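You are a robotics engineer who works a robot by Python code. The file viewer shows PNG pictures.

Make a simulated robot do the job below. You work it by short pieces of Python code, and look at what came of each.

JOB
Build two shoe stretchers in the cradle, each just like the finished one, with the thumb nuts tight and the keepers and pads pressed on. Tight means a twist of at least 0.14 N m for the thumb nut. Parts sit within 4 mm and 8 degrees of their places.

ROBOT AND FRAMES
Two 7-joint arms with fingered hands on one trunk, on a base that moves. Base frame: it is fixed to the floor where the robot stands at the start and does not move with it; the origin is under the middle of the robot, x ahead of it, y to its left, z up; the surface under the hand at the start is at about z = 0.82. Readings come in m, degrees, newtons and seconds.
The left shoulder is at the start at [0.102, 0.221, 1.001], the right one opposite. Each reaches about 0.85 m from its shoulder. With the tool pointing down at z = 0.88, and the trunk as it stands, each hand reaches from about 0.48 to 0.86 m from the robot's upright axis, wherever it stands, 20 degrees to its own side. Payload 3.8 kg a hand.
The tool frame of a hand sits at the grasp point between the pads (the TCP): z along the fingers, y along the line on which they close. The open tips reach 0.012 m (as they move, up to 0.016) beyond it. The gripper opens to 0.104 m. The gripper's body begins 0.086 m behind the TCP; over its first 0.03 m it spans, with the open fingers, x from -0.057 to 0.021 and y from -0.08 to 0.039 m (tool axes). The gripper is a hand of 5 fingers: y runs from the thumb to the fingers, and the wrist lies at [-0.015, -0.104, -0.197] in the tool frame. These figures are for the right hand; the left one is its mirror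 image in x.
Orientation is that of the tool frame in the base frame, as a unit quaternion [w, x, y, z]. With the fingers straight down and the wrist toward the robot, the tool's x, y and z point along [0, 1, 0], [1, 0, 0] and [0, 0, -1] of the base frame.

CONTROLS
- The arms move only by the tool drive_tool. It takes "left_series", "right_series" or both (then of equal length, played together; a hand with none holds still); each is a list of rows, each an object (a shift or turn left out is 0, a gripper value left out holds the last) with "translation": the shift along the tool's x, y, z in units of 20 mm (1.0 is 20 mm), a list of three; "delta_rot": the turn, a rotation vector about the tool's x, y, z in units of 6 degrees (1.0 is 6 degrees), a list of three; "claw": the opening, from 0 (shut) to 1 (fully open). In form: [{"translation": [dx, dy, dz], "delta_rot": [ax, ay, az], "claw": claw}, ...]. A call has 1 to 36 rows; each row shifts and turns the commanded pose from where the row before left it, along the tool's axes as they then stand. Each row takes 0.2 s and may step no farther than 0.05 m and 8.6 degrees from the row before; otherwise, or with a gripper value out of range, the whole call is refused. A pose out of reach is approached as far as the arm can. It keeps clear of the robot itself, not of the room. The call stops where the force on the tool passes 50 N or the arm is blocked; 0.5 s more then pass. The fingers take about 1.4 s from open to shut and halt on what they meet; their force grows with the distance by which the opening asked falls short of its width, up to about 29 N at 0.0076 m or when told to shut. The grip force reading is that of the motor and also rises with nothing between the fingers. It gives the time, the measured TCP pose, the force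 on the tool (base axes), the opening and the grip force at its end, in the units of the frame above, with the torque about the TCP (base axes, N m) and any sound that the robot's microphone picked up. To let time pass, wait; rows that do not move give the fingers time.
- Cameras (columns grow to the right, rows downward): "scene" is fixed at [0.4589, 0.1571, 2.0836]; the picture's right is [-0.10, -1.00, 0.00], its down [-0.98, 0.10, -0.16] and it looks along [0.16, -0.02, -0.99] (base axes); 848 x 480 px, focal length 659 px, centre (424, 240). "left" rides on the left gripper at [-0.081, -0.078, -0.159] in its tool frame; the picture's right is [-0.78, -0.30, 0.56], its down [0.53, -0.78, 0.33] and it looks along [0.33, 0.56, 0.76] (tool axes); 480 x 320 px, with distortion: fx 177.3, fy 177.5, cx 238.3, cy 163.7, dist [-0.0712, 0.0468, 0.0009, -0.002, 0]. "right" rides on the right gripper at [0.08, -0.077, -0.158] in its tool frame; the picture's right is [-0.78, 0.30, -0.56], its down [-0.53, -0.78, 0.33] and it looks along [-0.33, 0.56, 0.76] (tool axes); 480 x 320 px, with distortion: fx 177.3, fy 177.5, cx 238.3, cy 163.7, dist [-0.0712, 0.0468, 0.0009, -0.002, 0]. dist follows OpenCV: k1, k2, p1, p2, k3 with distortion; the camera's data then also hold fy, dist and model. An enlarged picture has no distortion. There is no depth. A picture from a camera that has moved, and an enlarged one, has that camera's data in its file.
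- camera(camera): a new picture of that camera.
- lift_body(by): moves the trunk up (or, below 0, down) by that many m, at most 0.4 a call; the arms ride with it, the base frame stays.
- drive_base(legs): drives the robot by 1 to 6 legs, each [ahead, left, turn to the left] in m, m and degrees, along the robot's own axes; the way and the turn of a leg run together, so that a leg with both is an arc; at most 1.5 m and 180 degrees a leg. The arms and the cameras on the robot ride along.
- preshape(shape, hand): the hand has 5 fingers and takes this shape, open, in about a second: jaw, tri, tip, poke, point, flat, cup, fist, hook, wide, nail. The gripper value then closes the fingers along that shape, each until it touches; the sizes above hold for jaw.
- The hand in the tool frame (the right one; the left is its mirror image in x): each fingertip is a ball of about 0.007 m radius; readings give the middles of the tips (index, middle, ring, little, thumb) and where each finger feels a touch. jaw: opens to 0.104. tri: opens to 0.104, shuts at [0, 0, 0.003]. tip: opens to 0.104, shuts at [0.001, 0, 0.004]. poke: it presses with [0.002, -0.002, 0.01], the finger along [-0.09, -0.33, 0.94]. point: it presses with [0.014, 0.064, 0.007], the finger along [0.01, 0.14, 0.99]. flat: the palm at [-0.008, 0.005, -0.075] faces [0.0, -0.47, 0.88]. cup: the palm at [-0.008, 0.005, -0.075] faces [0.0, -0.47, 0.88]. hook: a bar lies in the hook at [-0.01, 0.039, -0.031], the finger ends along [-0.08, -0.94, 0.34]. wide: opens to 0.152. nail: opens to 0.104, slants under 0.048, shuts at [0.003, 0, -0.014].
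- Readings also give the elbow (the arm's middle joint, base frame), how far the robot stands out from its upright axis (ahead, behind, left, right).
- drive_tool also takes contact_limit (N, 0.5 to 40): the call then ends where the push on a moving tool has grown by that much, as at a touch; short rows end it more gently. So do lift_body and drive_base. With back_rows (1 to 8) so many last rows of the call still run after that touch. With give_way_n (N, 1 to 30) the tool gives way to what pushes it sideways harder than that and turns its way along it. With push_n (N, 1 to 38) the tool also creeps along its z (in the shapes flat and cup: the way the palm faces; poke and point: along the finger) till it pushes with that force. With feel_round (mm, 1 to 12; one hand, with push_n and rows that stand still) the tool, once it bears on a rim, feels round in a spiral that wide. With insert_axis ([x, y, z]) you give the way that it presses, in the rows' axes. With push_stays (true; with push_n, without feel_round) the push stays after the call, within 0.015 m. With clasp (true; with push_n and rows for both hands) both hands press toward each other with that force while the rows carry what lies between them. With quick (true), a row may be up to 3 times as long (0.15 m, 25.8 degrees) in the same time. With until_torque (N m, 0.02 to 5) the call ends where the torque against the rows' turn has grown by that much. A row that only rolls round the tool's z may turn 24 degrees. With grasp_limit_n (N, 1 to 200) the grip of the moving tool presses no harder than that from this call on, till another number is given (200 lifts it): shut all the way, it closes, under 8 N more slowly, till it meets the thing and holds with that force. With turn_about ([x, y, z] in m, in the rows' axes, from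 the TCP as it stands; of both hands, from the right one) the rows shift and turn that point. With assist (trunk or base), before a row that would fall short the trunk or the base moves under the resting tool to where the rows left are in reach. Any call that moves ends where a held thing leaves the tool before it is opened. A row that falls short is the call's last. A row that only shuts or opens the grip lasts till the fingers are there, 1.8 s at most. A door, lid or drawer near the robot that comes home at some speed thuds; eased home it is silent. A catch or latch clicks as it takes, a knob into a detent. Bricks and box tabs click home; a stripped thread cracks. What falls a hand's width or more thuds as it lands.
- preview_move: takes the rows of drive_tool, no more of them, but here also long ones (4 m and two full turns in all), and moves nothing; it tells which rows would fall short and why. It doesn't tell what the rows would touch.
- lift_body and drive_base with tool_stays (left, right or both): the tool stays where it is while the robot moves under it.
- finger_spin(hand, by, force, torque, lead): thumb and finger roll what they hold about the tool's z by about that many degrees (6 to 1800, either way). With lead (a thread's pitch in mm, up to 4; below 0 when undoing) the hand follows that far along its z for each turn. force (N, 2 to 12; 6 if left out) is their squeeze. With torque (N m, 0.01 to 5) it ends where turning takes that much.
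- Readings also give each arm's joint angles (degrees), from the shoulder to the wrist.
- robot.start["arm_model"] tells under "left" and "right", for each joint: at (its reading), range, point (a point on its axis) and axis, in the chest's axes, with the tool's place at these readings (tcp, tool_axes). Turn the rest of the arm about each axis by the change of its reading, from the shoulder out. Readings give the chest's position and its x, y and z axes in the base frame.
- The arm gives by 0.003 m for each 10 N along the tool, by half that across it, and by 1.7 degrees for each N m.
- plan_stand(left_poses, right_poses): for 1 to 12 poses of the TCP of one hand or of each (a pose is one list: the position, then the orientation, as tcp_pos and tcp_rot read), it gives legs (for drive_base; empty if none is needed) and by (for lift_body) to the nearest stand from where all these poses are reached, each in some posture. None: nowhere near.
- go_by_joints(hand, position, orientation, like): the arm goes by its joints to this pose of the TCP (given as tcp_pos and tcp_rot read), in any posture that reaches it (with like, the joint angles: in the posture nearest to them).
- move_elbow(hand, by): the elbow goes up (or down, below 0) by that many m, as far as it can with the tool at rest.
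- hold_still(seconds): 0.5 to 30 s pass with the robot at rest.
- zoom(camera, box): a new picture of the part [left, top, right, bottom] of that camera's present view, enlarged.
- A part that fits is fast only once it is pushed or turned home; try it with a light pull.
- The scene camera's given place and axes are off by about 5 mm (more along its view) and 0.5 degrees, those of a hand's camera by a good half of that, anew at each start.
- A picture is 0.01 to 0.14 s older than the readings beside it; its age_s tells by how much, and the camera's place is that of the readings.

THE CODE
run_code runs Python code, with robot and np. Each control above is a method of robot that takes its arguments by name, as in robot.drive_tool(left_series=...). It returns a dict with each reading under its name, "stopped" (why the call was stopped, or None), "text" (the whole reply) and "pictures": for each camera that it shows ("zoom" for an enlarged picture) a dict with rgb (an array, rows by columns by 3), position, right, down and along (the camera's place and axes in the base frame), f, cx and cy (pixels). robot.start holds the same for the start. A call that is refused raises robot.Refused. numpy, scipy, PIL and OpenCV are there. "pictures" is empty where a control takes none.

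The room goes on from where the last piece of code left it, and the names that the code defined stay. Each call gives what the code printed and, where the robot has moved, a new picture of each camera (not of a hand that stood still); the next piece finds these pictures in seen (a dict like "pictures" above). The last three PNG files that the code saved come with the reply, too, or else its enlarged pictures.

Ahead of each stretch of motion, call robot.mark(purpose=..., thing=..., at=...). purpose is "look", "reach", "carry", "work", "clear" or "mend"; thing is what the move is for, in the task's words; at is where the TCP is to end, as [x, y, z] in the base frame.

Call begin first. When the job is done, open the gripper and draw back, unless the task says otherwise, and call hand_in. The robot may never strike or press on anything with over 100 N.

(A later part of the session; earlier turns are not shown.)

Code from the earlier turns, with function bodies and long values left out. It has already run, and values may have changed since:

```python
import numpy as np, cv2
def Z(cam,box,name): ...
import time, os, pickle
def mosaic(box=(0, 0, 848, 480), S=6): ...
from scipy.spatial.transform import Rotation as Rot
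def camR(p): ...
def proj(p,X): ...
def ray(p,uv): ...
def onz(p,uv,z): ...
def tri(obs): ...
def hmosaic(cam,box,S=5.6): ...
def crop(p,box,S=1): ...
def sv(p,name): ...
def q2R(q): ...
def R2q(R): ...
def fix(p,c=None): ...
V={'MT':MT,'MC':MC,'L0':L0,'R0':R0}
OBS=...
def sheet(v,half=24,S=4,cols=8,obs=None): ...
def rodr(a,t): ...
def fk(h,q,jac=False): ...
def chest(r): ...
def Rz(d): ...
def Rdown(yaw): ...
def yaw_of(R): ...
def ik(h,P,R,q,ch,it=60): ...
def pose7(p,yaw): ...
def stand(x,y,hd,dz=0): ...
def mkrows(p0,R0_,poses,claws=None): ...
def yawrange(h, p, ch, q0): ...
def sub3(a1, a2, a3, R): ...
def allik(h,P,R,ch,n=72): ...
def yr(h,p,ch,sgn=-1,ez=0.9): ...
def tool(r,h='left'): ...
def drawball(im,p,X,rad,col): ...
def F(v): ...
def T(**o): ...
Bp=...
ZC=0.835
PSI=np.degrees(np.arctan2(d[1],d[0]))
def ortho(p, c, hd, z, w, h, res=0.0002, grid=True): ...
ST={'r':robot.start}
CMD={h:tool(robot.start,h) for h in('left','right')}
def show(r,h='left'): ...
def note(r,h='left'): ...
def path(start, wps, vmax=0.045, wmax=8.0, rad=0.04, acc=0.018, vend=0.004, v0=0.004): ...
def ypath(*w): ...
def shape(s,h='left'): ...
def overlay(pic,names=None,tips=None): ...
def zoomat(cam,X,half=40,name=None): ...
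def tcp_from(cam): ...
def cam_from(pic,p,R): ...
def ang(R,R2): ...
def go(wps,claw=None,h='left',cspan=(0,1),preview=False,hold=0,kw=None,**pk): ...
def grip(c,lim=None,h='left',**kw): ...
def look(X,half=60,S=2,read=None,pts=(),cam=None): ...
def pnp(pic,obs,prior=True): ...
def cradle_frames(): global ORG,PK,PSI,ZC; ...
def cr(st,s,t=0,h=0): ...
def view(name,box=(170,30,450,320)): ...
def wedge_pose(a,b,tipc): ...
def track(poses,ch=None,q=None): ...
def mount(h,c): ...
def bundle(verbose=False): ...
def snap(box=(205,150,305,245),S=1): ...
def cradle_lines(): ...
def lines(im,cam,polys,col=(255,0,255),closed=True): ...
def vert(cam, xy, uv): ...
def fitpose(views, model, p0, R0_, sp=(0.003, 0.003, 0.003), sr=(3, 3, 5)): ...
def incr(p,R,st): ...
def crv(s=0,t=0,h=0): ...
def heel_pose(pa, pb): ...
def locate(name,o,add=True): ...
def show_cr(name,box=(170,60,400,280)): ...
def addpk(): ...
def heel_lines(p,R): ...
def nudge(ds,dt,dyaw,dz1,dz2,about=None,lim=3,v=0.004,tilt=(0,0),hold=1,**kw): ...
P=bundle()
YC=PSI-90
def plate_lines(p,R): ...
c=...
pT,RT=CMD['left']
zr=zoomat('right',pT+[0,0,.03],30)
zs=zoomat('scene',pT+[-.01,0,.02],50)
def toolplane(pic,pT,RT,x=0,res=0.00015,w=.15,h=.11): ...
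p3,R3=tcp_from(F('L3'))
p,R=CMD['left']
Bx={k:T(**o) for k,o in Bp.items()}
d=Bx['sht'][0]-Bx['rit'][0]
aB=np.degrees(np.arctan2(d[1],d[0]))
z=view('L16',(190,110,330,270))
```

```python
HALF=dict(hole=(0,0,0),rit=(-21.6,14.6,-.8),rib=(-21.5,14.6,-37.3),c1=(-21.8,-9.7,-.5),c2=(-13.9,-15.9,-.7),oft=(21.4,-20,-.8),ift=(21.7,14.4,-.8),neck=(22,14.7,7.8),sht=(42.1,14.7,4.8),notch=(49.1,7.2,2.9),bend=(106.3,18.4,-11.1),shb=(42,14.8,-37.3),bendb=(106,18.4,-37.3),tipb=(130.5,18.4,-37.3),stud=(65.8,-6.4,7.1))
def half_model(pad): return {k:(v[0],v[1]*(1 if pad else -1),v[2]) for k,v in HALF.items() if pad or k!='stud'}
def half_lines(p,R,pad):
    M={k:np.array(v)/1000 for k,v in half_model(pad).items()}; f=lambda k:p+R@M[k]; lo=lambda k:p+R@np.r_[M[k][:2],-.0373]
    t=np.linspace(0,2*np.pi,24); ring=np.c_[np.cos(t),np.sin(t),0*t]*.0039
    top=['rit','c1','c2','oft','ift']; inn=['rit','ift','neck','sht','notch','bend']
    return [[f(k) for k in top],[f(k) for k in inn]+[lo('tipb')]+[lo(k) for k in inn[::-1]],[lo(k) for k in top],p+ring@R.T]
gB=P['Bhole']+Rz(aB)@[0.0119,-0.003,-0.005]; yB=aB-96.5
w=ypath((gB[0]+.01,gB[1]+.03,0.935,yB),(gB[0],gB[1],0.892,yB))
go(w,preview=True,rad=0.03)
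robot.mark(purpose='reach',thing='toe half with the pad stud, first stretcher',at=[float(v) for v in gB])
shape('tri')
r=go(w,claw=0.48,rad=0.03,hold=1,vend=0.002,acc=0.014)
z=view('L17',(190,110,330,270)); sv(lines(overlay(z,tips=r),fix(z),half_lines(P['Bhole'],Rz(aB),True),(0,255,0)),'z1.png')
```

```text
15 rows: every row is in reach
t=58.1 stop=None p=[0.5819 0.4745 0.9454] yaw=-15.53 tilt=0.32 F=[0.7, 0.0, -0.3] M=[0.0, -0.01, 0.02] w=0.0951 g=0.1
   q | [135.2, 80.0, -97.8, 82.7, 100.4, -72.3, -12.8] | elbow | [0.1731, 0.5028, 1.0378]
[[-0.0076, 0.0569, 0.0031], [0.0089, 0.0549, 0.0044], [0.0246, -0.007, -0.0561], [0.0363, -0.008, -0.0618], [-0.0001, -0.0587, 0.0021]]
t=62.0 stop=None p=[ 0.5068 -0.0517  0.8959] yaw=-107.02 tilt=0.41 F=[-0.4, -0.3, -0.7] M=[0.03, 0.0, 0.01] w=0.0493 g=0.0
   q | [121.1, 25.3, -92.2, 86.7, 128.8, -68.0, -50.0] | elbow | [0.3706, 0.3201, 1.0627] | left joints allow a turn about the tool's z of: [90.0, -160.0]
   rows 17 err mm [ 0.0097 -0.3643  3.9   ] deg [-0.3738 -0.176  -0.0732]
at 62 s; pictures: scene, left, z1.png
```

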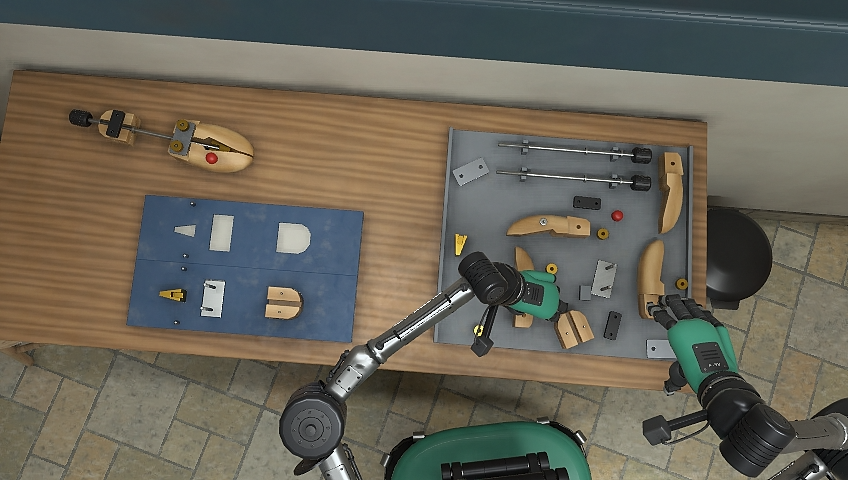

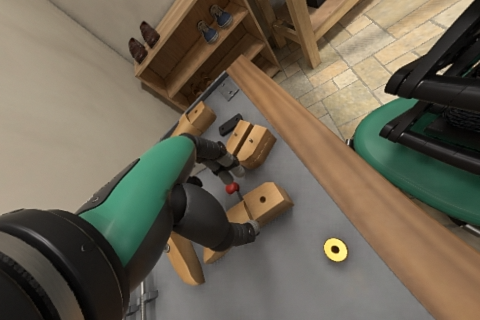

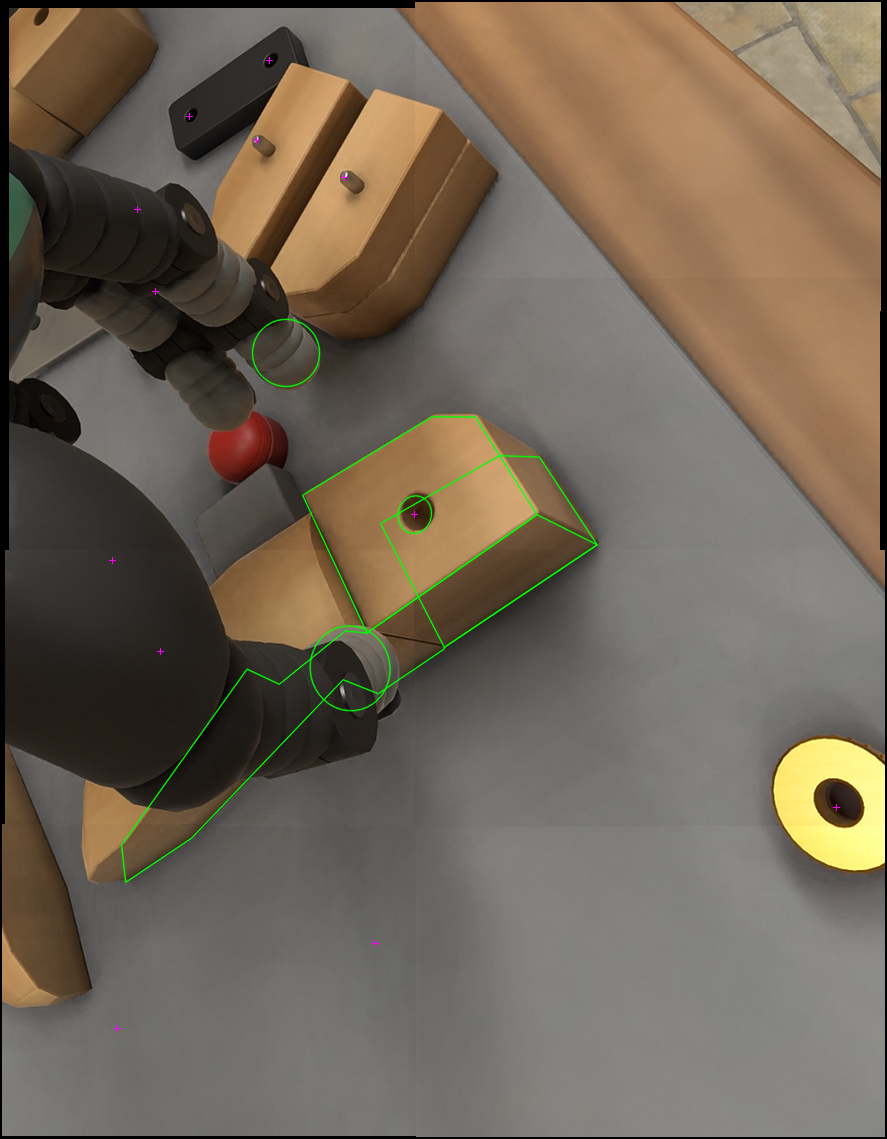

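```python
def locate(name,o,add=True,gain=0.6):
    c=pnp(V[name],o); p,R=tcp_from(c); V[name]['fit']=c; p0,R0_=CMD['left']
    global TRUE; TRUE=(p,R)
    CMD['left']=(p0+gain*(p-p0),Rot.from_rotvec(np.radians(ang(R,R0_))*gain).as_matrix()@R0_)
    if add:
        for n,uv in o.items():
            if n in OBS: OBS[n][name]=uv
    return c
c=locate('L17',dict(Bhole=(416,512),n1=(839,803),h2a=(345,177),h2b=(257,141),k2a=(190,115),k2b=(270,59)))
r=go(ypath((gB[0],gB[1],0.88,yB),(*gB,yB)),vend=0.002,acc=0.01)
r=grip(0.0,20)
z=snap(); V['L18']=z
zs=zoomat('scene',cr('N',25,0,20),45); V['S18']=zs
sv(np.hstack([lines(z['rgb'][:480,:700].copy(),fix(z),half_lines(P['Bhole'],Rz(aB),True),(0,255,0)),lines(zs['rgb'].copy(),fix(zs),plate_lines(cr('N',0,0,0),Rz(PSI)),(0,255,0))]),'z1.png')
```

```text
pnp res [0.2, 0.3, -0.6, 0.4, 0.8, -1.0, -0.1, -1.5, -0.1, 0.4, -0.2, 1.1] d [-0.3399  0.2851 -0.3525] [-0.0098  0.0065  0.1081]
  vision tcp [ 0.5071 -0.051   0.8954] yaw -107.07 minus cmd [0.3282 0.3036 3.4288] [-0.4003 -0.1819 -0.1206] minus reading [ 0.3185  0.6678 -0.4712]
t=63.1 stop=None p=[ 0.5093 -0.0513  0.8637] yaw=-107.02 tilt=0.11 F=[-0.3, 1.0, -0.5] M=[-0.03, 0.05, -0.01] w=0.0496 g=0.1
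   q | [119.4, 25.3, -94.6, 87.9, 127.4, -65.2, -51.0] | elbow | [0.3742, 0.3182, 1.0537] | left joints allow a turn about the tool's z of: [110.0, -230.0]
   rows 4 err mm [2.5097 0.0357 2.5142] deg [ 0.1133 -0.0169 -0.0732]
t=64.4 stop=None p=[ 0.5097 -0.0512  0.8633] yaw=-107.02 tilt=0.11 F=[-1.7, 0.5, -0.1] M=[0.0, 0.02, 0.02] w=0.0295 g=20.1
   q | [119.4, 25.4, -94.6, 87.9, 127.4, -65.1, -51.0] | elbow | [0.3751, 0.3204, 1.0539] | left_mean force: [-0.11, -0.02, 0.07] | left_touch: [[-0.0088, 0.0152, 0.0036], [0.0091, 0.0159, 0.0025], -, -, [0.0001, -0.0173, 0.0043]] | right_mean force: [-0.09, 0.16, -0.32] | left joints allow a turn about the tool's z of: [110.0, -230.0]
   tips [[-0.0089, 0.0195, 0.0038], [0.0087, 0.0216, 0.0029], [0.0009, -0.0236, 0.003]]
at 64 s; pictures: scene, left, z1.png
```

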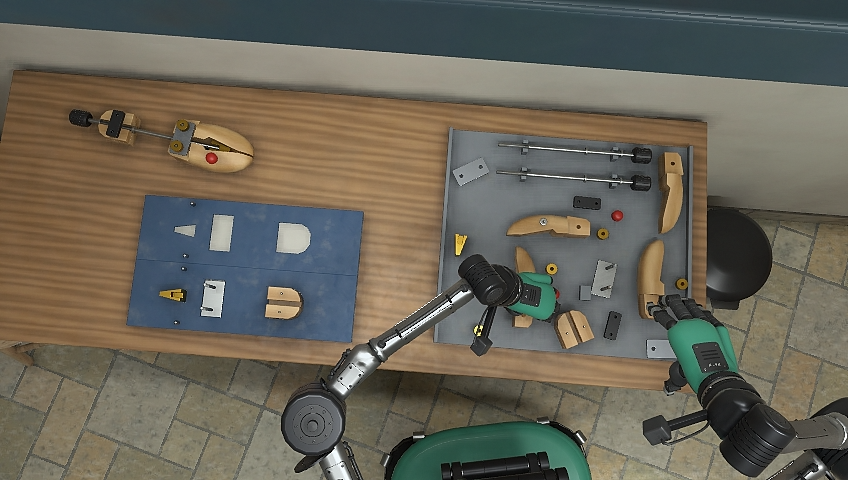

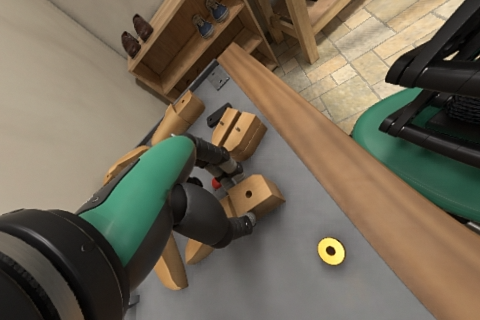

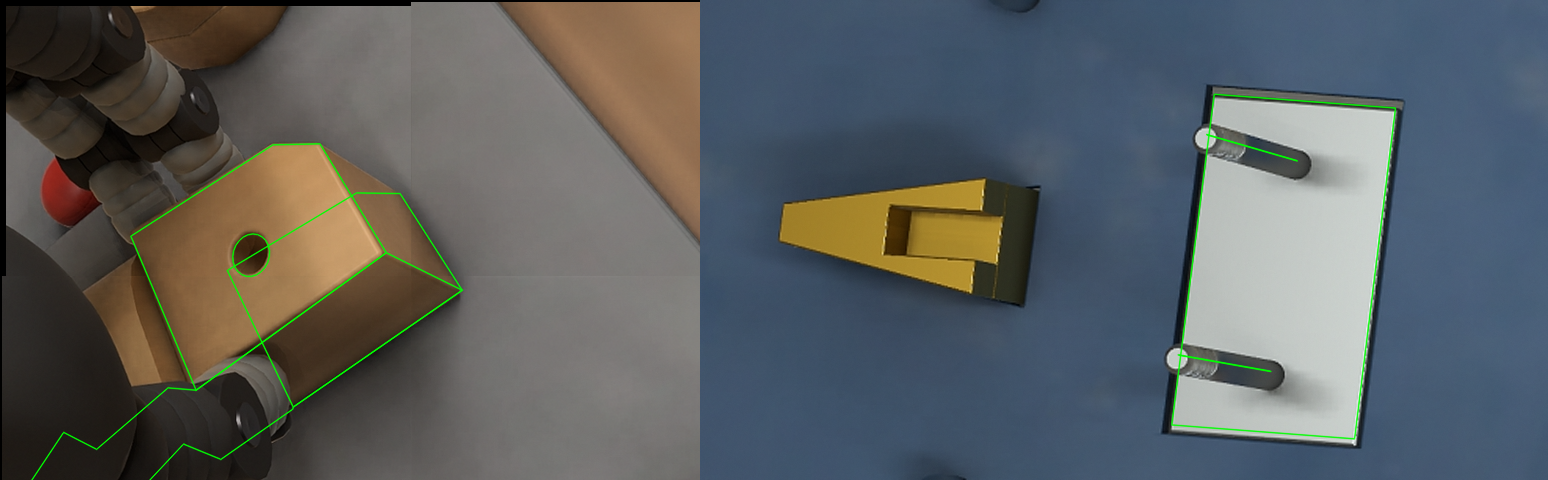

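```python
def inhand(pic,model,obs,p0,R0_,sp=(.004,.004,.001),sr=(2,2,4)):
    pT,RT=CMD['left']; cs=cam_from(pic,pT,RT)
    p,R=fitpose([(cs,obs)],model,p0,R0_,sp,sr); return RT.T@(p-pT),RT.T@R
oB=dict(hole=(250,255),rit=(383,254),rib=(461,291),c1=(321,143),c2=(273,144),oft=(131,236))
pT,RT=CMD['left']
pi,Ri=inhand(V['L18'],half_model(True),oB,P['Bhole']-[.002,0,.002],Rz(aB))
print(pi*1000)
for t in np.array(ST['r']['left_fingertips'])[[0,1,4]]: print(Ri.T@(t-pi)*1000)
print(ST['r']['left_touch'])
zs=fix(V['S18'])
for uv in((505,137),(477,359)): print(incr(onz(zs,uv,ZC+.057),np.eye(3),'N')[0])
for uv in((597,164),(570,375)): print(incr(onz(zs,uv,ZC),np.eye(3),'N')[0])
for uv in((286,179),(273,293),(84,204),(79,240)): print(incr(onz(zs,uv,ZC+.0285),np.eye(3),'N')[0])
```

```text
fit res [-0.1, -0.3, 1.3, -0.5, 0.2, 0.1, -1.7, 1.1, -0.3, 0.8, 0.2, -1.2]
  shift [1.4459 0.7984 0.488 ] turn [ 0.2661  0.4628 -0.3912] sd [0.16 0.33 0.54] [0.4  0.39 0.33]
[-12.9259  -2.2358  -3.488 ]
[  1.7537 -22.0631  -7.2051]
[ 19.0217 -26.021   -6.141 ]
[16.0776 19.7518 -6.4075]
[[-0.0088, 0.0152, 0.0036], [0.0091, 0.0159, 0.0025], None, None, [0.0001, -0.0173, 0.0043]]
[  0.22 -20.51  57.  ]
[ 0.12 21.78 57.  ]
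[ -0.01 -20.38   0.  ]
[ 0.07 21.73  0.  ]
[ 50.99 -11.05  28.5 ]
[50.55 11.17 28.5 ]
[89.44 -3.23 28.5 ]
[89.44  3.8  28.5 ]
at 64 s; pictures: none, as the robot has not moved
```

```python
def tool_for(pw,Rw,pi,Ri):
    R=Rw@Ri.T; return pw-R@pi,R
STUD={'N':{'r':cr('N',0.1,-20.45,57),'l':cr('N',0.1,21.75,57)}}
tp,tR=tool_for(STUD['N']['r']+[0,0,.0373+.007],Rz(PSI),pi,Ri); ty=yaw_of(tR); print(tp,ty)
p=CMD['left'][0]
w=ypath((p[0],p[1],0.93,yB),(tp[0]-.012,tp[1]-.07,tp[2]+.006,ty),(*tp,ty))
go(w,preview=True)
robot.mark(purpose='carry',thing='toe half with the pad stud, first stretcher',at=[float(v) for v in tp-[0,0,.064]])
r=go(w,hold=2,vend=0.002,acc=0.012,vmax=0.04,rad=0.035)
z=show_cr('L19',(190,110,330,270)); zs=zoomat('scene',cr('N',35,-10,60),65); V['S19']=zs; sv(zs,'z2.png')
```

```text
[0.6179 0.5334 0.9372] -16.74615151309651
17 rows: every row is in reach
t=69.1 stop=None p=[0.6187 0.5333 0.9391] yaw=-16.42 tilt=0.26 F=[0.3, -0.1, -1.5] M=[-0.03, 0.02, 0.0] w=0.0265 g=20.0
   q | [130.1, 70.2, -97.2, 59.4, 106.6, -72.5, -28.2] | elbow | [0.2189, 0.4864, 1.0524] | left_mean force: [-0.15, 0.43, -1.21] | left_touch: [[-0.0092, 0.0167, 0.004], [0.0089, 0.0161, 0.0037], -, -, [-0.0001, -0.0181, 0.0026]] | right_mean force: [-0.58, -0.03, -0.22] | left joints allow a turn about the tool's z of: [30.0, -140.0]
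   rows 22 err mm [ 0.8325 -0.1029  1.8682] deg [-0.0448  0.2522  0.3256]
at 69 s; pictures: scene, left, z1.png, z2.png
```

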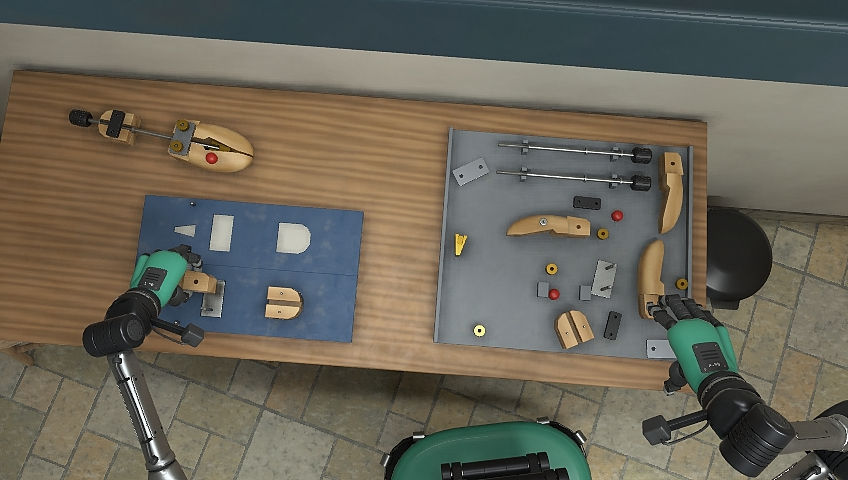

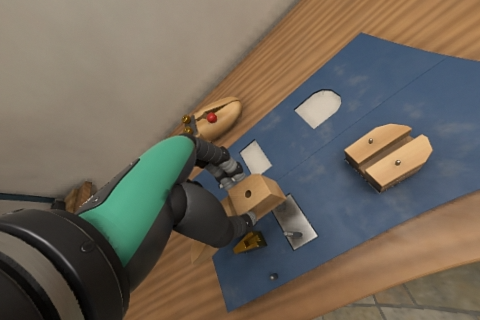

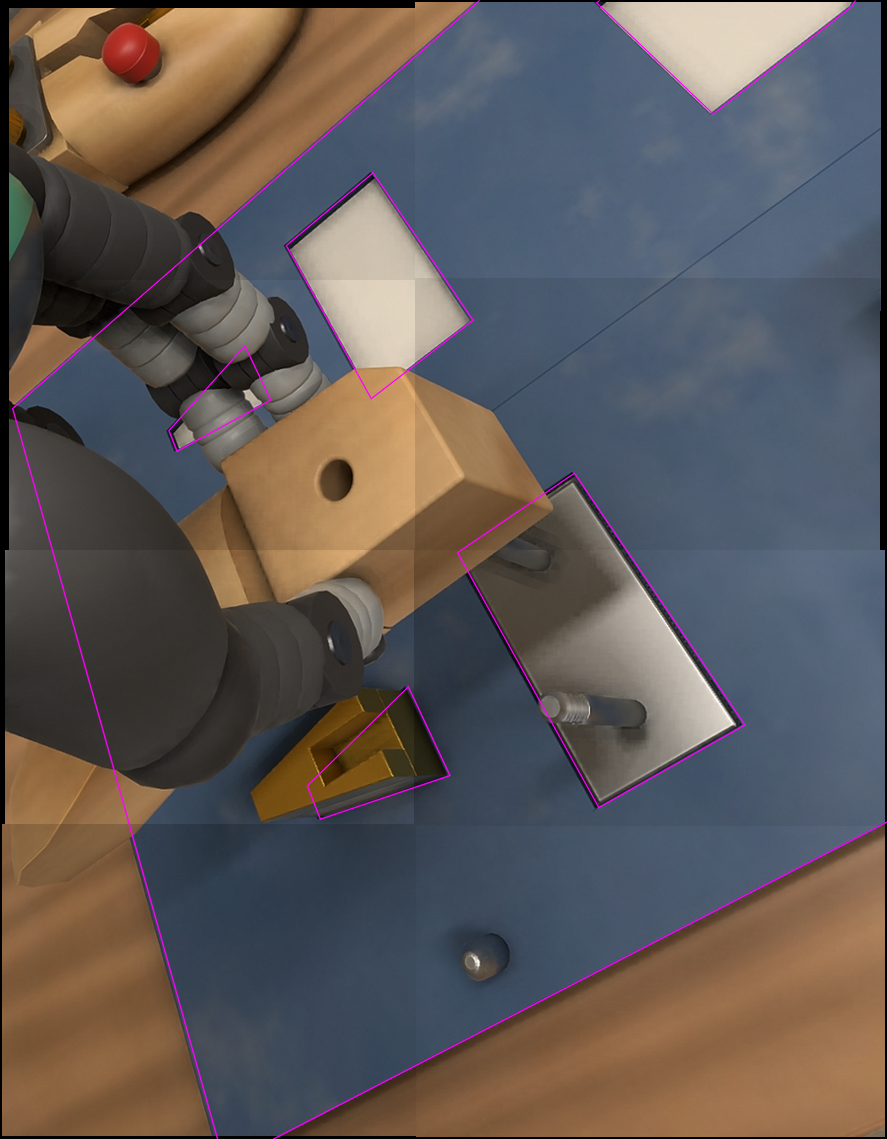

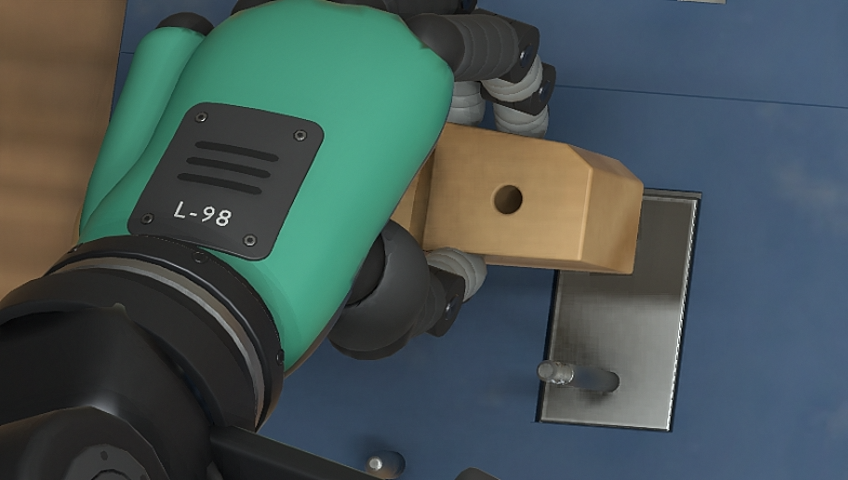

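```python
HALF['c1b']=(-21.8,-9.7,-37.3)
c=locate('L19',dict(Fp0=(285,246),Fp1=(372,173),Fp2=(471,321),Fh7=(711,113),pkN2=(573,474),pkN4=(742,726),pkN3=(595,808),post3=(472,961),Nw2=(449,776)))
pT,RT=TRUE
ph,Rh=fitpose([(c,dict(hole=(335,480),rit=(464,478),rib=(552,508),c1=(404,367),c2=(356,368),oft=(221,464),c1b=(493,411))),
 (fix(V['S19']),dict(hole=(508,199),rit=(581,261),rib=(631,274),c1=(591,167),c2=(568,144),c1b=(643,181),ift=(423,251)))],half_model(True),pT+RT@pi,RT@Ri,sp=(.003,.003,.001))
print('top',incr(ph,Rh,'N'),'bottom',incr(ph+Rh@[0,0,-.0373],Rh,'N')[0],'tcp',incr(pT,Rh,'N')[0])
a=crop(c,(0,330,640,920),1.3); b=crop(fix(V['S19']),(380,60,720,430),767/370)
st=plate_lines(cr('N',0.1,0.65,0),Rz(PSI))
sv(np.hstack([lines(lines(q['rgb'].copy(),q,half_lines(ph,Rh,True),(0,255,0)),q,st)[:766] for q in(a,b)]),'z1.png')
print([incr(P[f'post{i}'],Rh,'N')[0] for i in range(4)])
```

```text
pnp res [-0.1, 0.0, 0.2, -0.5, -0.3, 0.1, 0.4, 1.2, 0.0, -0.7, -0.6, -1.0, 0.8, -0.1, 0.4, 0.9, -0.8, 0.1] d [ 0.5735 -0.2298 -0.1281] [-0.0277 -0.0223 -0.0083]
  vision tcp [0.6174 0.5338 0.9395] yaw -16.47 minus cmd [-0.4717  0.3485  2.2878] [0.0943 0.1925 0.2749] minus reading [-1.3042  0.4514  0.4196]
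fit res [0.9, -0.1, 2.5, -1.7, 1.4, -0.0, -2.7, 0.3, 0.2, 1.0, 0.8, -2.1, -1.2, 0.1, -1.1, 1.0, -0.5, -1.0, 0.1, -2.0, 0.8, 1.8, -2.0, 0.0, -0.4, 2.8, -1.0, -1.8]
  shift [0.9073 0.0549 0.0601] turn [-3.446   0.466   0.2206] sd [0.18 0.12 0.34] [0.28 0.36 0.31]
top (array([  0.59, -20.89, 103.77]), array([0.21, 3.92, 0.48])) bottom [ -1.96 -20.76  66.56] tcp [ 13.   -23.53 100.22]
[array([  58.72, -175.23,   13.13]), array([ 58.95, -75.  ,  13.23]), array([ 59.06, -50.45,  13.15]), array([59.16, 50.15, 13.17])]
at 69 s; pictures: z1.png
```

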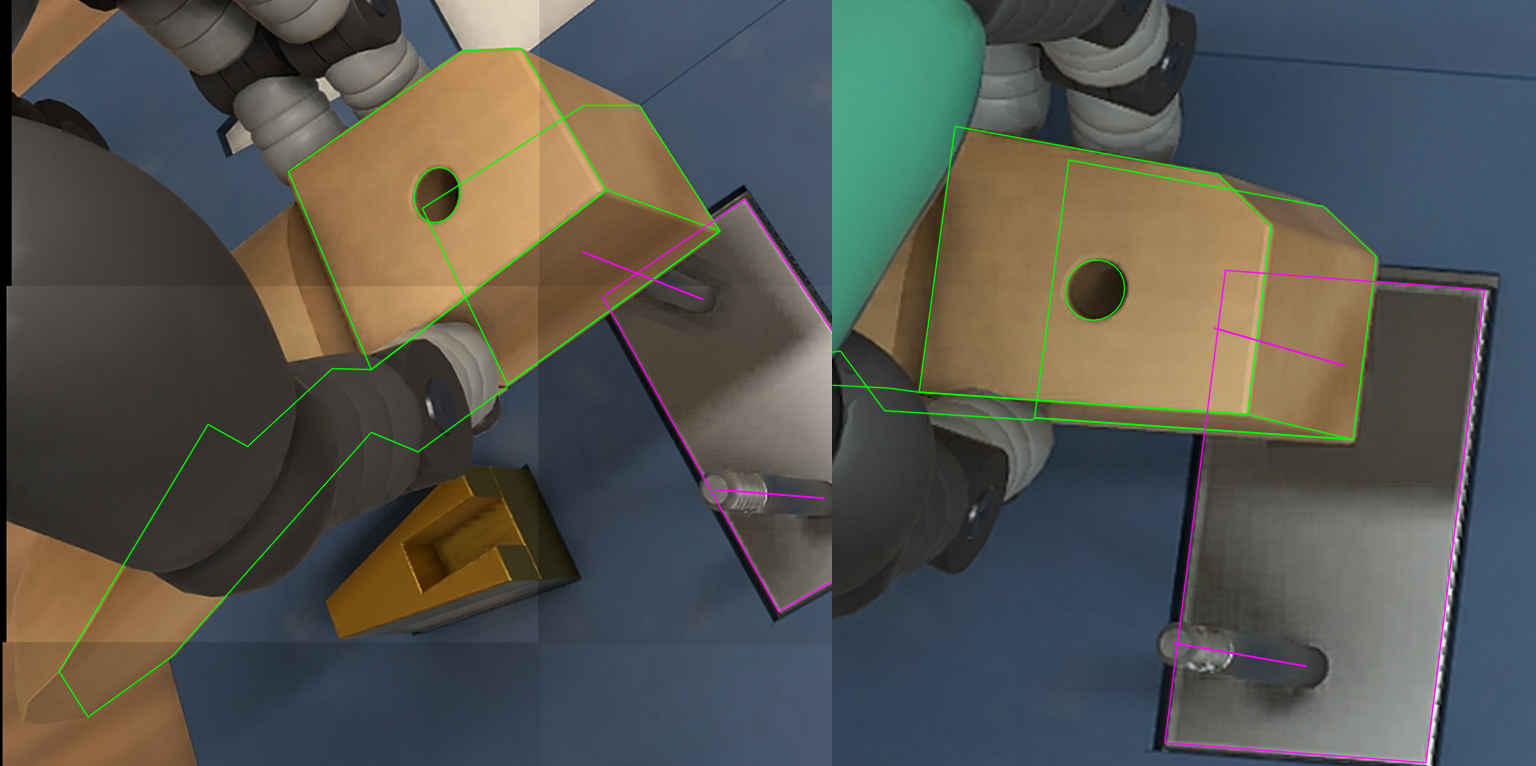

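```python
pi,Ri=RT.T@(ph-pT),RT.T@Rh
def bring(pw,Rw,pi,Ri,lim=0,v=0.004,hold=1,extra=None,**kw):
    tp,tR=tool_for(pw,Rw,pi,Ri); w=[(tp,tR)]
    if extra is not None: w.append((tp+extra,tR))
    k=dict(kw); 
    if lim: k['contact_limit']=lim
    return go(w,kw=k or None,vmax=v,wmax=2.0,rad=0.001,hold=hold,vend=min(v,0.002))
r=bring(STUD['N']['r']+[0,0,.0373+.0025],Rz(PSI),pi,Ri,hold=2)
z=view('L20',(190,110,330,270)); zs=zoomat('scene',cr('N',35,-10,60),65); V['S20']=zs
def pred(pic,polys): 
    q=cam_from(pic,*CMD['left']) if pic['cam']=='left' else fix(pic); return lines(lines(pic['rgb'].copy(),q,cradle_lines()),q,polys,(0,255,0))
pT,RT=CMD['left']; hl=half_lines(pT+RT@pi,RT@Ri,True)
sv(pred(z,hl),'z1.png'); sv(pred(zs,hl),'z2.png')
```

```text
t=70.2 stop=None p=[0.6181 0.5336 0.9333] yaw=-16.75 tilt=3.89 F=[-0.2, -0.4, -0.3] M=[-0.04, 0.01, -0.04] w=0.0265 g=19.9
   q | [130.2, 72.2, -97.6, 64.5, 102.8, -70.2, -26.9] | elbow | [0.2093, 0.4918, 1.0468] | left_mean force: [-0.29, 0.13, -0.91] | left_touch: [[-0.0091, 0.0164, 0.0037], [0.0085, 0.0154, 0.0029], -, -, [-0.0003, -0.018, 0.0029]] | right_mean force: [0.08, -0.08, 0.09] | left joints allow a turn about the tool's z of: [30.0, -140.0]
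   rows 5 err mm [ 1.0734  0.0805 -0.1156] deg [-0.0831  0.015   0.1831]
at 70 s; pictures: scene, left, z1.png, z2.png
```

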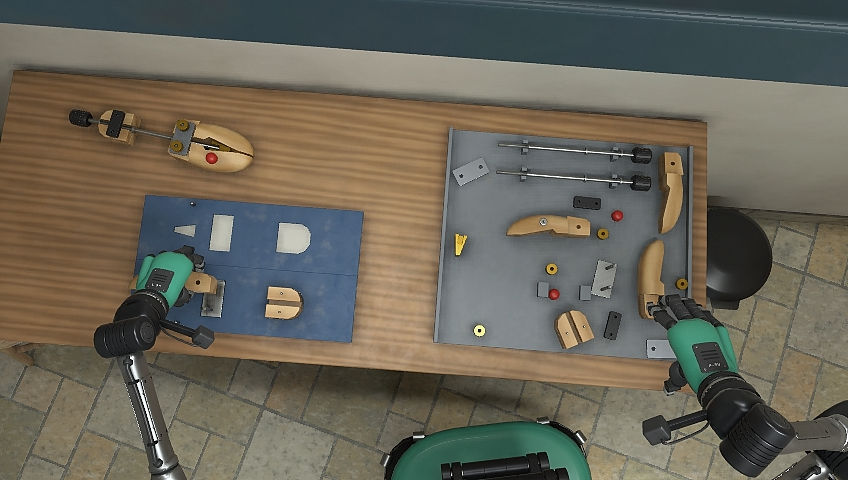

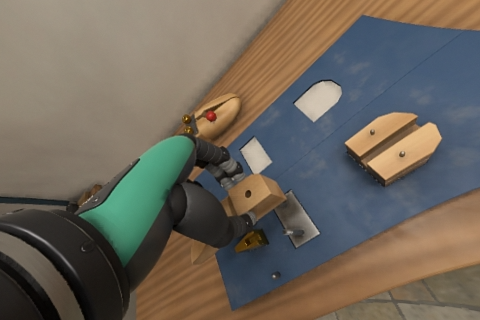

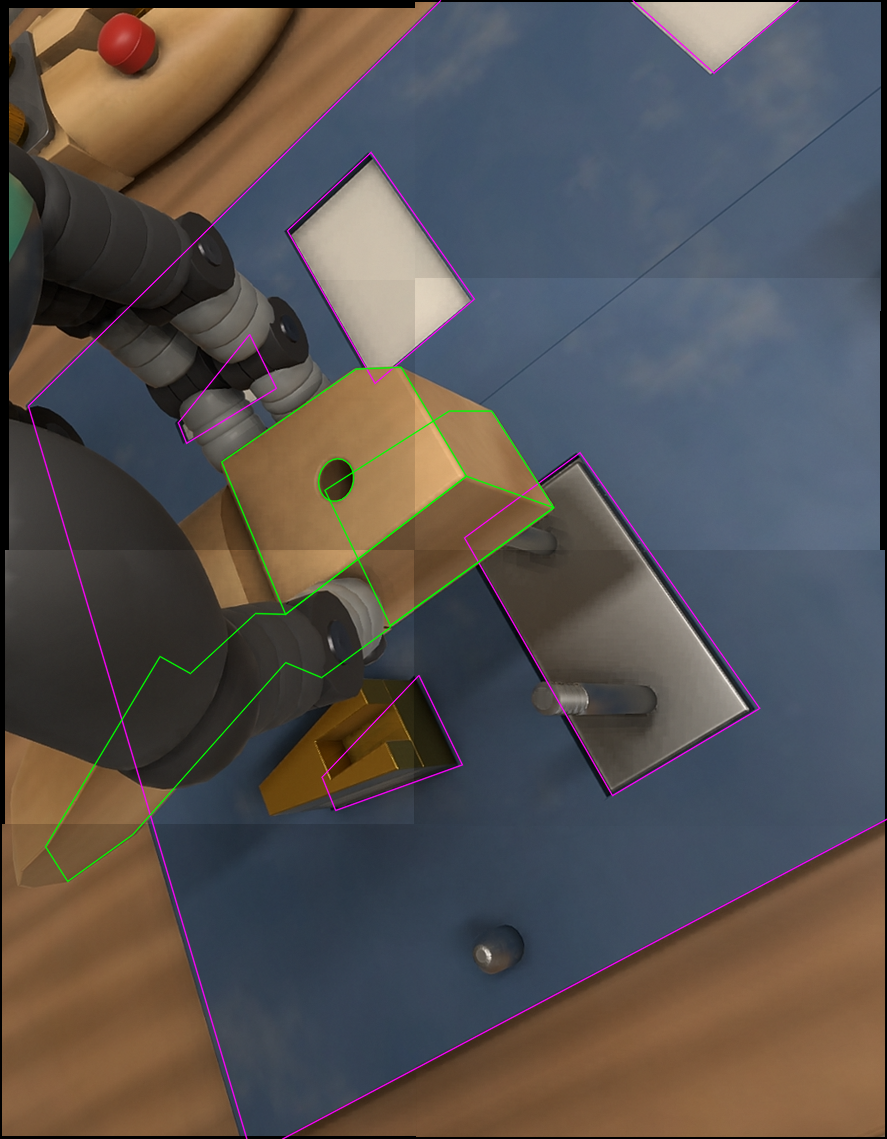

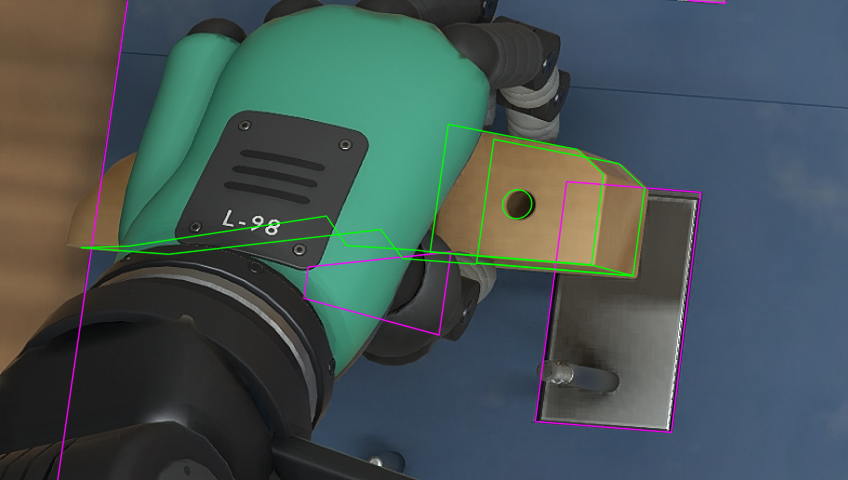

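```python
c=locate('L20',dict(Fp0=(286,231),Fp1=(368,153),Fp2=(470,299),Fh7=(709,73),pkN2=(577,454),pkN4=(756,710),pkN3=(608,797),post3=(483,955),Nw2=(459,766)),gain=0.9)
pT,RT=TRUE; ph,Rh=pT+RT@pi,RT@Ri
print('top',incr(ph,Rh,'N'),'bottom',incr(ph+Rh@[0,0,-.0373],Rh,'N')[0], 'scene hole',incr(onz(fix(V['S20']),(520,204.5),ph[2]),Rh,'N')[0])
r=bring(STUD['N']['r']+[0,0,.0373+.001],Rz(PSI),pi,Ri,lim=4,v=0.005,extra=np.array([0,0,-.0585]))
print('bottom h',(r['left_tcp_pos'][2]+(CMD['left'][1]@pi)[2]-.0373-ZC)*1000)
z=view('L21',(190,110,330,270)); zs=zoomat('scene',cr('N',55,-10,30),65); V['S21']=zs
hl=half_lines(STUD['N']['r']+[0,0,.0373-.057],Rz(PSI),True)
sv(pred(z,hl),'z1.png'); sv(pred(zs,hl),'z2.png')
```

```text
pnp res [-1.4, 0.5, 0.8, -0.8, 0.5, 1.2, 1.6, 0.5, 0.0, -0.9, -1.5, -0.9, -0.4, -0.3, 0.8, 0.7, -0.2, 0.1] d [ 0.7006 -0.1579  1.3266] [0.0133 0.008  0.0779]
  vision tcp [0.6167 0.5329 0.9327] yaw -16.94 minus cmd [-0.3688 -0.6105 -0.6661] [-0.0438 -0.0301 -0.0015] minus reading [-1.4422 -0.6909 -0.5504]
top (array([ -0.57, -20.2 ,  96.14]), array([-0.04,  0.04, -0.  ])) bottom [ -0.59 -20.22  58.84] scene hole [ -0.46 -20.48  96.14]
t=73.2 stop=None p=[0.6162 0.5335 0.8746] yaw=-16.91 tilt=3.82 F=[-0.3, -0.2, 0.9] M=[-0.02, -0.01, 0.04] w=0.0266 g=20.0
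   q | [123.2, 75.2, -98.0, 68.3, 103.9, -62.6, -27.6] | elbow | [0.1991, 0.4955, 1.0298] | left_touch: [[-0.0094, 0.0161, 0.004], [0.0091, 0.015, 0.0032], -, -, [0.0003, -0.0183, 0.0032]] | left joints allow a turn about the tool's z of: [40.0, -150.0]
   rows 13 err mm [-0.8266 -0.0195  1.1844] deg [-0.1749 -0.0476  0.0199]
bottom h 0.6843588738640882
at 73 s; pictures: scene, left, z1.png, z2.png
```

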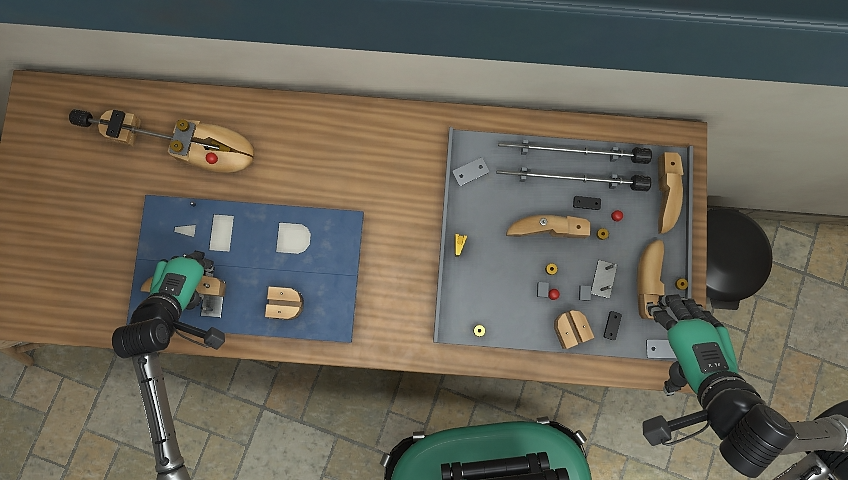

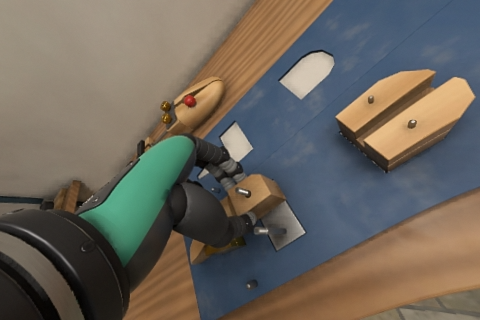

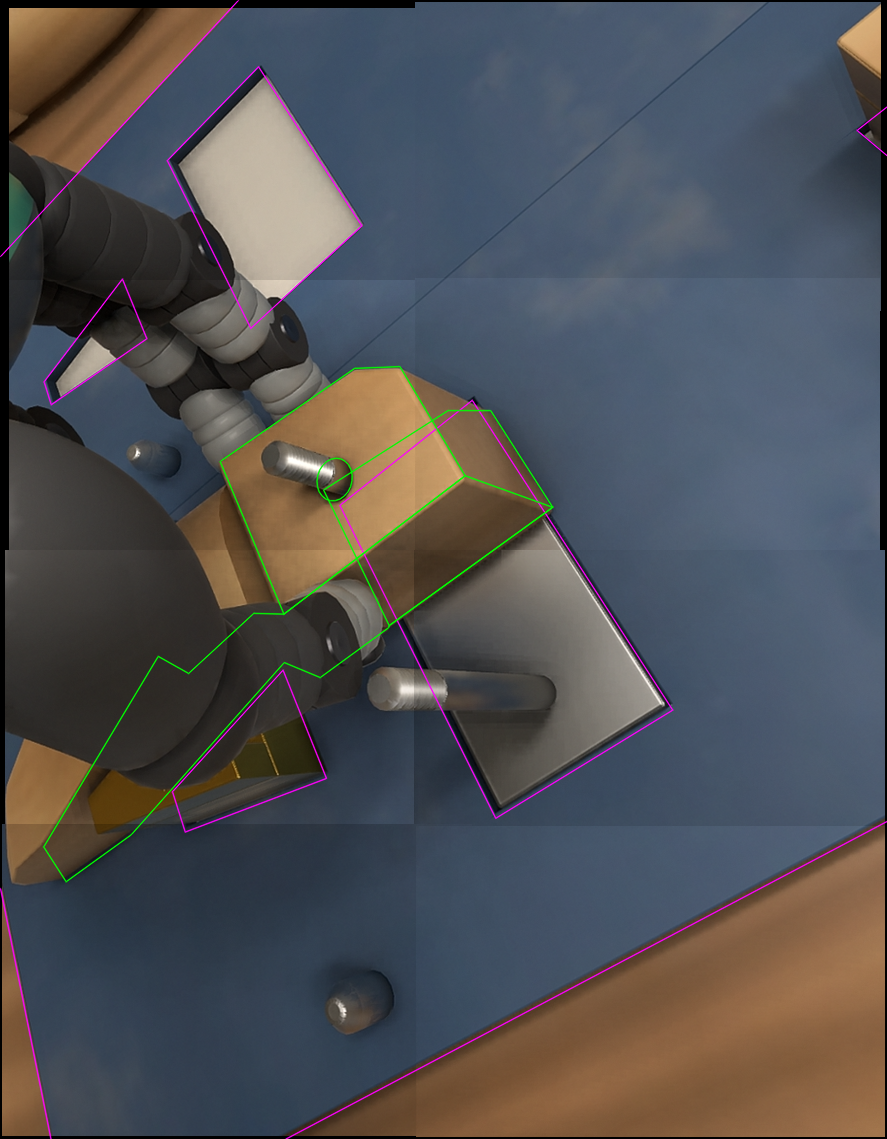

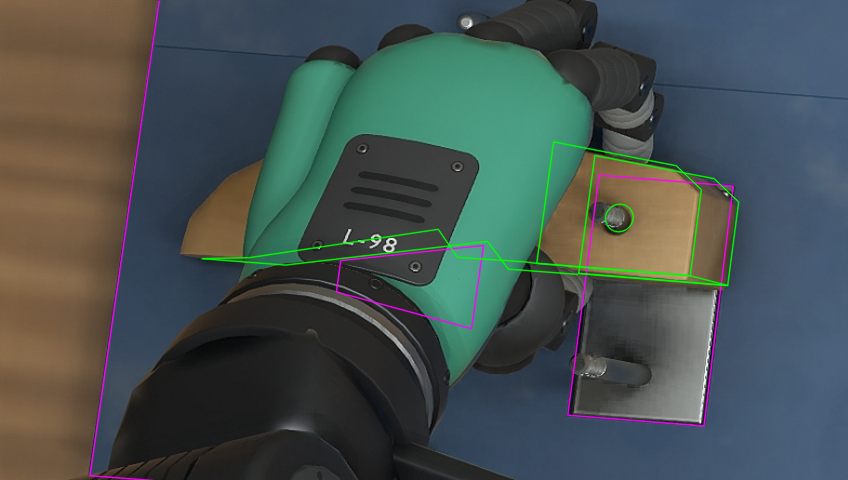

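```python
ZT=0.828
def marg(p,y,ch):
    Q,E,m=allik('left',p,Rdown(y),ch,36); k=(E[:,2]>0.92)&(Q[:,5]<0)
    return m[k].max() if k.any() else -1
NEED={
'plate2':[[((.55,-.215,.873),-21)]],'Fplate':[[(cr('F',0,0,45),-10)]],
'wedge1':[[((.642,.054,.854),73),(cr('F',68,0,25),-10)]],
'heel2':[[((.457,-.137,.853),105),(cr('F',-132,0,25),-10)],[((.457,-.137,.853),15),(cr('F',-132,0,25),-100)],[((.457,-.137,.853),-75),(cr('F',-132,0,25),170)]],
'A':[[((.652,-.16,.862),-13),(cr('F',12,-23,100),-17)]],'D':[[((.505,-.305,.862),-98),(cr('F',12,23,100),-10)]],
'C':[[((.745,-.365,.862),-93),(cr('N',12,23,100),176),(cr('N',12,23,45),176)]],
'sp1':[[((.77,-.15,.856),-10),(cr('N',-70,0,25),-10)]],'sp2':[[((.822,-.16,.856),-10)]],
'k1':[[((.70,-.203,.83),-12),(cr('F',-134,0,35),80)]],'k2':[[((.458,-.217,.83),67),(cr('N',-134,0,35),80)],[((.458,-.217,.83),-113),(cr('N',-134,0,35),80)],[((.458,-.217,.83),-113),(cr('N',-134,0,35),-100)]],
's1':[[((.785,.014,.83),20),(cr('F',0,0,40),80)]],'s2':[[((.405,-.308,.83),-5),(cr('N',0,0,40),80)]],
'n4':[[((.522,-.358,.84),-10)]],'n1':[[((.477,.036,.84),y)] for y in(-100,-130,100)],'nutN':[[(cr('N',0,21,55),y)] for y in(-10,30,80)]}
t0=time.time(); out=[]
for st in [(x,y,hd) for x in(.08,.11,.14) for y in(-.08,-.04,0) for hd in(-10,-20,-30)]:
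    ch=stand(*st); m={k:max(min(marg(np.array(p),y,ch) for p,y in opt) for opt in o) for k,o in NEED.items()}
    out.append((sorted(m.values())[:4],st,m))
out.sort(key=lambda a:-(a[0][0]+0.3*a[0][1]))
for a in out[:7]: print(a[1],{k:int(v) for k,v in a[2].items()})
print(time.time()-t0)
```

```text
(0.08, -0.04, -30) {'plate2': 15, 'Fplate': 32, 'wedge1': 14, 'heel2': 14, 'A': 22, 'D': 31, 'C': 10, 'sp1': 23, 'sp2': 44, 'k1': 24, 'k2': 16, 's1': 34, 's2': 24, 'n4': 29, 'n1': 5, 'nutN': 39}
(0.11, 0, -30) {'plate2': 20, 'Fplate': 27, 'wedge1': 13, 'heel2': 16, 'A': 24, 'D': 25, 'C': 15, 'sp1': 21, 'sp2': 42, 'k1': 21, 'k2': 13, 's1': 28, 's2': 17, 'n4': 22, 'n1': 4, 'nutN': 31}
(0.11, -0.08, -20) {'plate2': 14, 'Fplate': 41, 'wedge1': 14, 'heel2': 17, 'A': 21, 'D': 31, 'C': 10, 'sp1': 24, 'sp2': 44, 'k1': 25, 'k2': 14, 's1': 32, 's2': 17, 'n4': 24, 'n1': 5, 'nutN': 40}
(0.14, -0.08, -10) {'plate2': 19, 'Fplate': 46, 'wedge1': 12, 'heel2': 14, 'A': 25, 'D': 36, 'C': 5, 'sp1': 25, 'sp2': 44, 'k1': 26, 'k2': 17, 's1': 33, 's2': 5, 'n4': 10, 'n1': 5, 'nutN': 36}
(0.14, -0.04, -20) {'plate2': 18, 'Fplate': 32, 'wedge1': 9, 'heel2': 18, 'A': 22, 'D': 32, 'C': 15, 'sp1': 21, 'sp2': 43, 'k1': 22, 'k2': 16, 's1': 29, 's2': 9, 'n4': 15, 'n1': 3, 'nutN': 32}
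(0.14, 0, -30) {'plate2': 17, 'Fplate': 23, 'wedge1': 12, 'heel2': 18, 'A': 19, 'D': 22, 'C': 18, 'sp1': 20, 'sp2': 40, 'k1': 18, 'k2': 8, 's1': 26, 's2': 12, 'n4': 20, 'n1': 1, 'nutN': 29}
(0.11, -0.04, -30) {'plate2': 12, 'Fplate': 28, 'wedge1': 13, 'heel2': 17, 'A': 17, 'D': 26, 'C': 14, 'sp1': 19, 'sp2': 42, 'k1': 22, 'k2': 11, 's1': 30, 's2': 20, 'n4': 28, 'n1': -1, 'nutN': 35}
4.348540544509888
at 73 s; pictures: none, as the robot has not moved
```

```python
print('knee',tri([(fix(dict(robot.start['pictures']['scene'],cam='scene')),(445,470)),(F('L4'),(122,1305))]))
def go2(wl,wr,claw=None,preview=False,**pk):
    pl=path(CMD['left'],wl,**pk); pr=path(CMD['right'],wr,**pk); n=max(len(pl),len(pr)); pl+=[pl[-1]]*(n-len(pl)); pr+=[pr[-1]]*(n-len(pr))
    a=dict(left_series=mkrows(*CMD['left'],pl),right_series=mkrows(*CMD['right'],pr))
    if preview: print(n,robot.preview_move(**a)['text']); return
    r=robot.drive_tool(**a); note(r); show(r,'right'); CMD['left']=pl[-1]; CMD['right']=pr[-1]; return r
p,R=CMD['left']
wl=[(p+crv(0,0,45),R),(np.array([0.56,0.38,0.96]),Rdown(5))]; wr=[(np.array([0.33,-0.44,1.10]),Rdown(-15))]
go2(wl,wr,preview=True,rad=0.025)
robot.mark(purpose='clear',thing='toe half with the pad stud, first stretcher',at=[0.56,0.38,0.96])
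r=grip(0.385)
r=go2(wl,wr,rad=0.025)
zs=zoomat('scene',cr('N',55,-10,30),65); V['S22']=zs; sv(pred(zs,hl),'z2.png')
```

```text
knee (array([0.2049, 0.1197, 0.678 ]), [0.005870940292719193, 0.0058709402927192575])
8 right hand would fall short: row 6, 7, 8 (row 6: joint 1, 6 at its end (1 is at the shoulder); short by 0.034 m and 2.0 degrees; another posture of the arm reaches the last pose; with assist the robot looks for a place from which the rows are in reach)
left fingertips at the last pose, as now bent (base frame): [[0.58, 0.373, 0.957], [0.579, 0.39, 0.958], [0.553, 0.405, 1.027], [0.55, 0.417, 1.031], [0.537, 0.377, 0.958]]
right fingertips at the last pose, as now bent (base frame): [[0.388, -0.449, 1.096], [0.384, -0.466, 1.095], [0.38, -0.483, 1.099], [0.374, -0.497, 1.118], [0.273, -0.425, 1.097]]
t=74.7 stop=None p=[0.6158 0.5334 0.8743] yaw=-16.91 tilt=3.73 F=[0.1, -0.3, 0.2] M=[0.03, 0.01, 0.0] w=0.0398 g=0.1
   q | [123.2, 75.3, -98.0, 68.4, 103.8, -62.6, -27.6] | elbow | [0.1991, 0.4955, 1.0298] | left_mean force: [0.35, -0.19, 0.27] | right_mean force: [-0.31, 0.05, -0.13] | left joints allow a turn about the tool's z of: [40.0, -150.0]
   tips [[-0.009, 0.0265, 0.0042], [0.0089, 0.0272, 0.0045], [0.0002, -0.0283, 0.0034]]
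t=76.8 stop=None p=[0.564  0.3929 0.9579] yaw=3.32 tilt=0.41 F=[0.0, 0.1, 0.6] M=[-0.03, 0.05, 0.0] w=0.0399 g=0.0
   q | [132.2, 80.9, -92.8, 104.5, 81.9, -76.2, 27.5] | elbow | [0.1646, 0.5078, 1.0431] | right hand out of reach, approached as far as the arm can: row 6 (row 6: joint 1, 6 at its end (1 is at the shoulder); short by 0.039 m and 2.0 degrees) | left joints allow a turn about the tool's z of: [110.0, -130.0] | right joints allow a turn about the tool's z of: [0.0, -30.0]
t=76.8 stop=None p=[ 0.3568 -0.3633  1.109 ] yaw=-10.14 tilt=0.11 F=[-0.4, 0.1, -1.2] M=[-0.01, -0.04, 0.0] w=0.1037 g=0.0
   q | [144.0, 87.7, -63.4, 120.5, -81.5, 115.7, -138.5] | elbow | [0.122, -0.5121, 1.0463] | right hand out of reach, approached as far as the arm can: row 6 (row 6: joint 1, 6 at its end (1 is at the shoulder); short by 0.039 m and 2.0 degrees) | left joints allow a turn about the tool's z of: [110.0, -130.0] | right joints allow a turn about the tool's z of: [0.0, -30.0]
at 77 s; pictures: scene, right, left, z2.png
```

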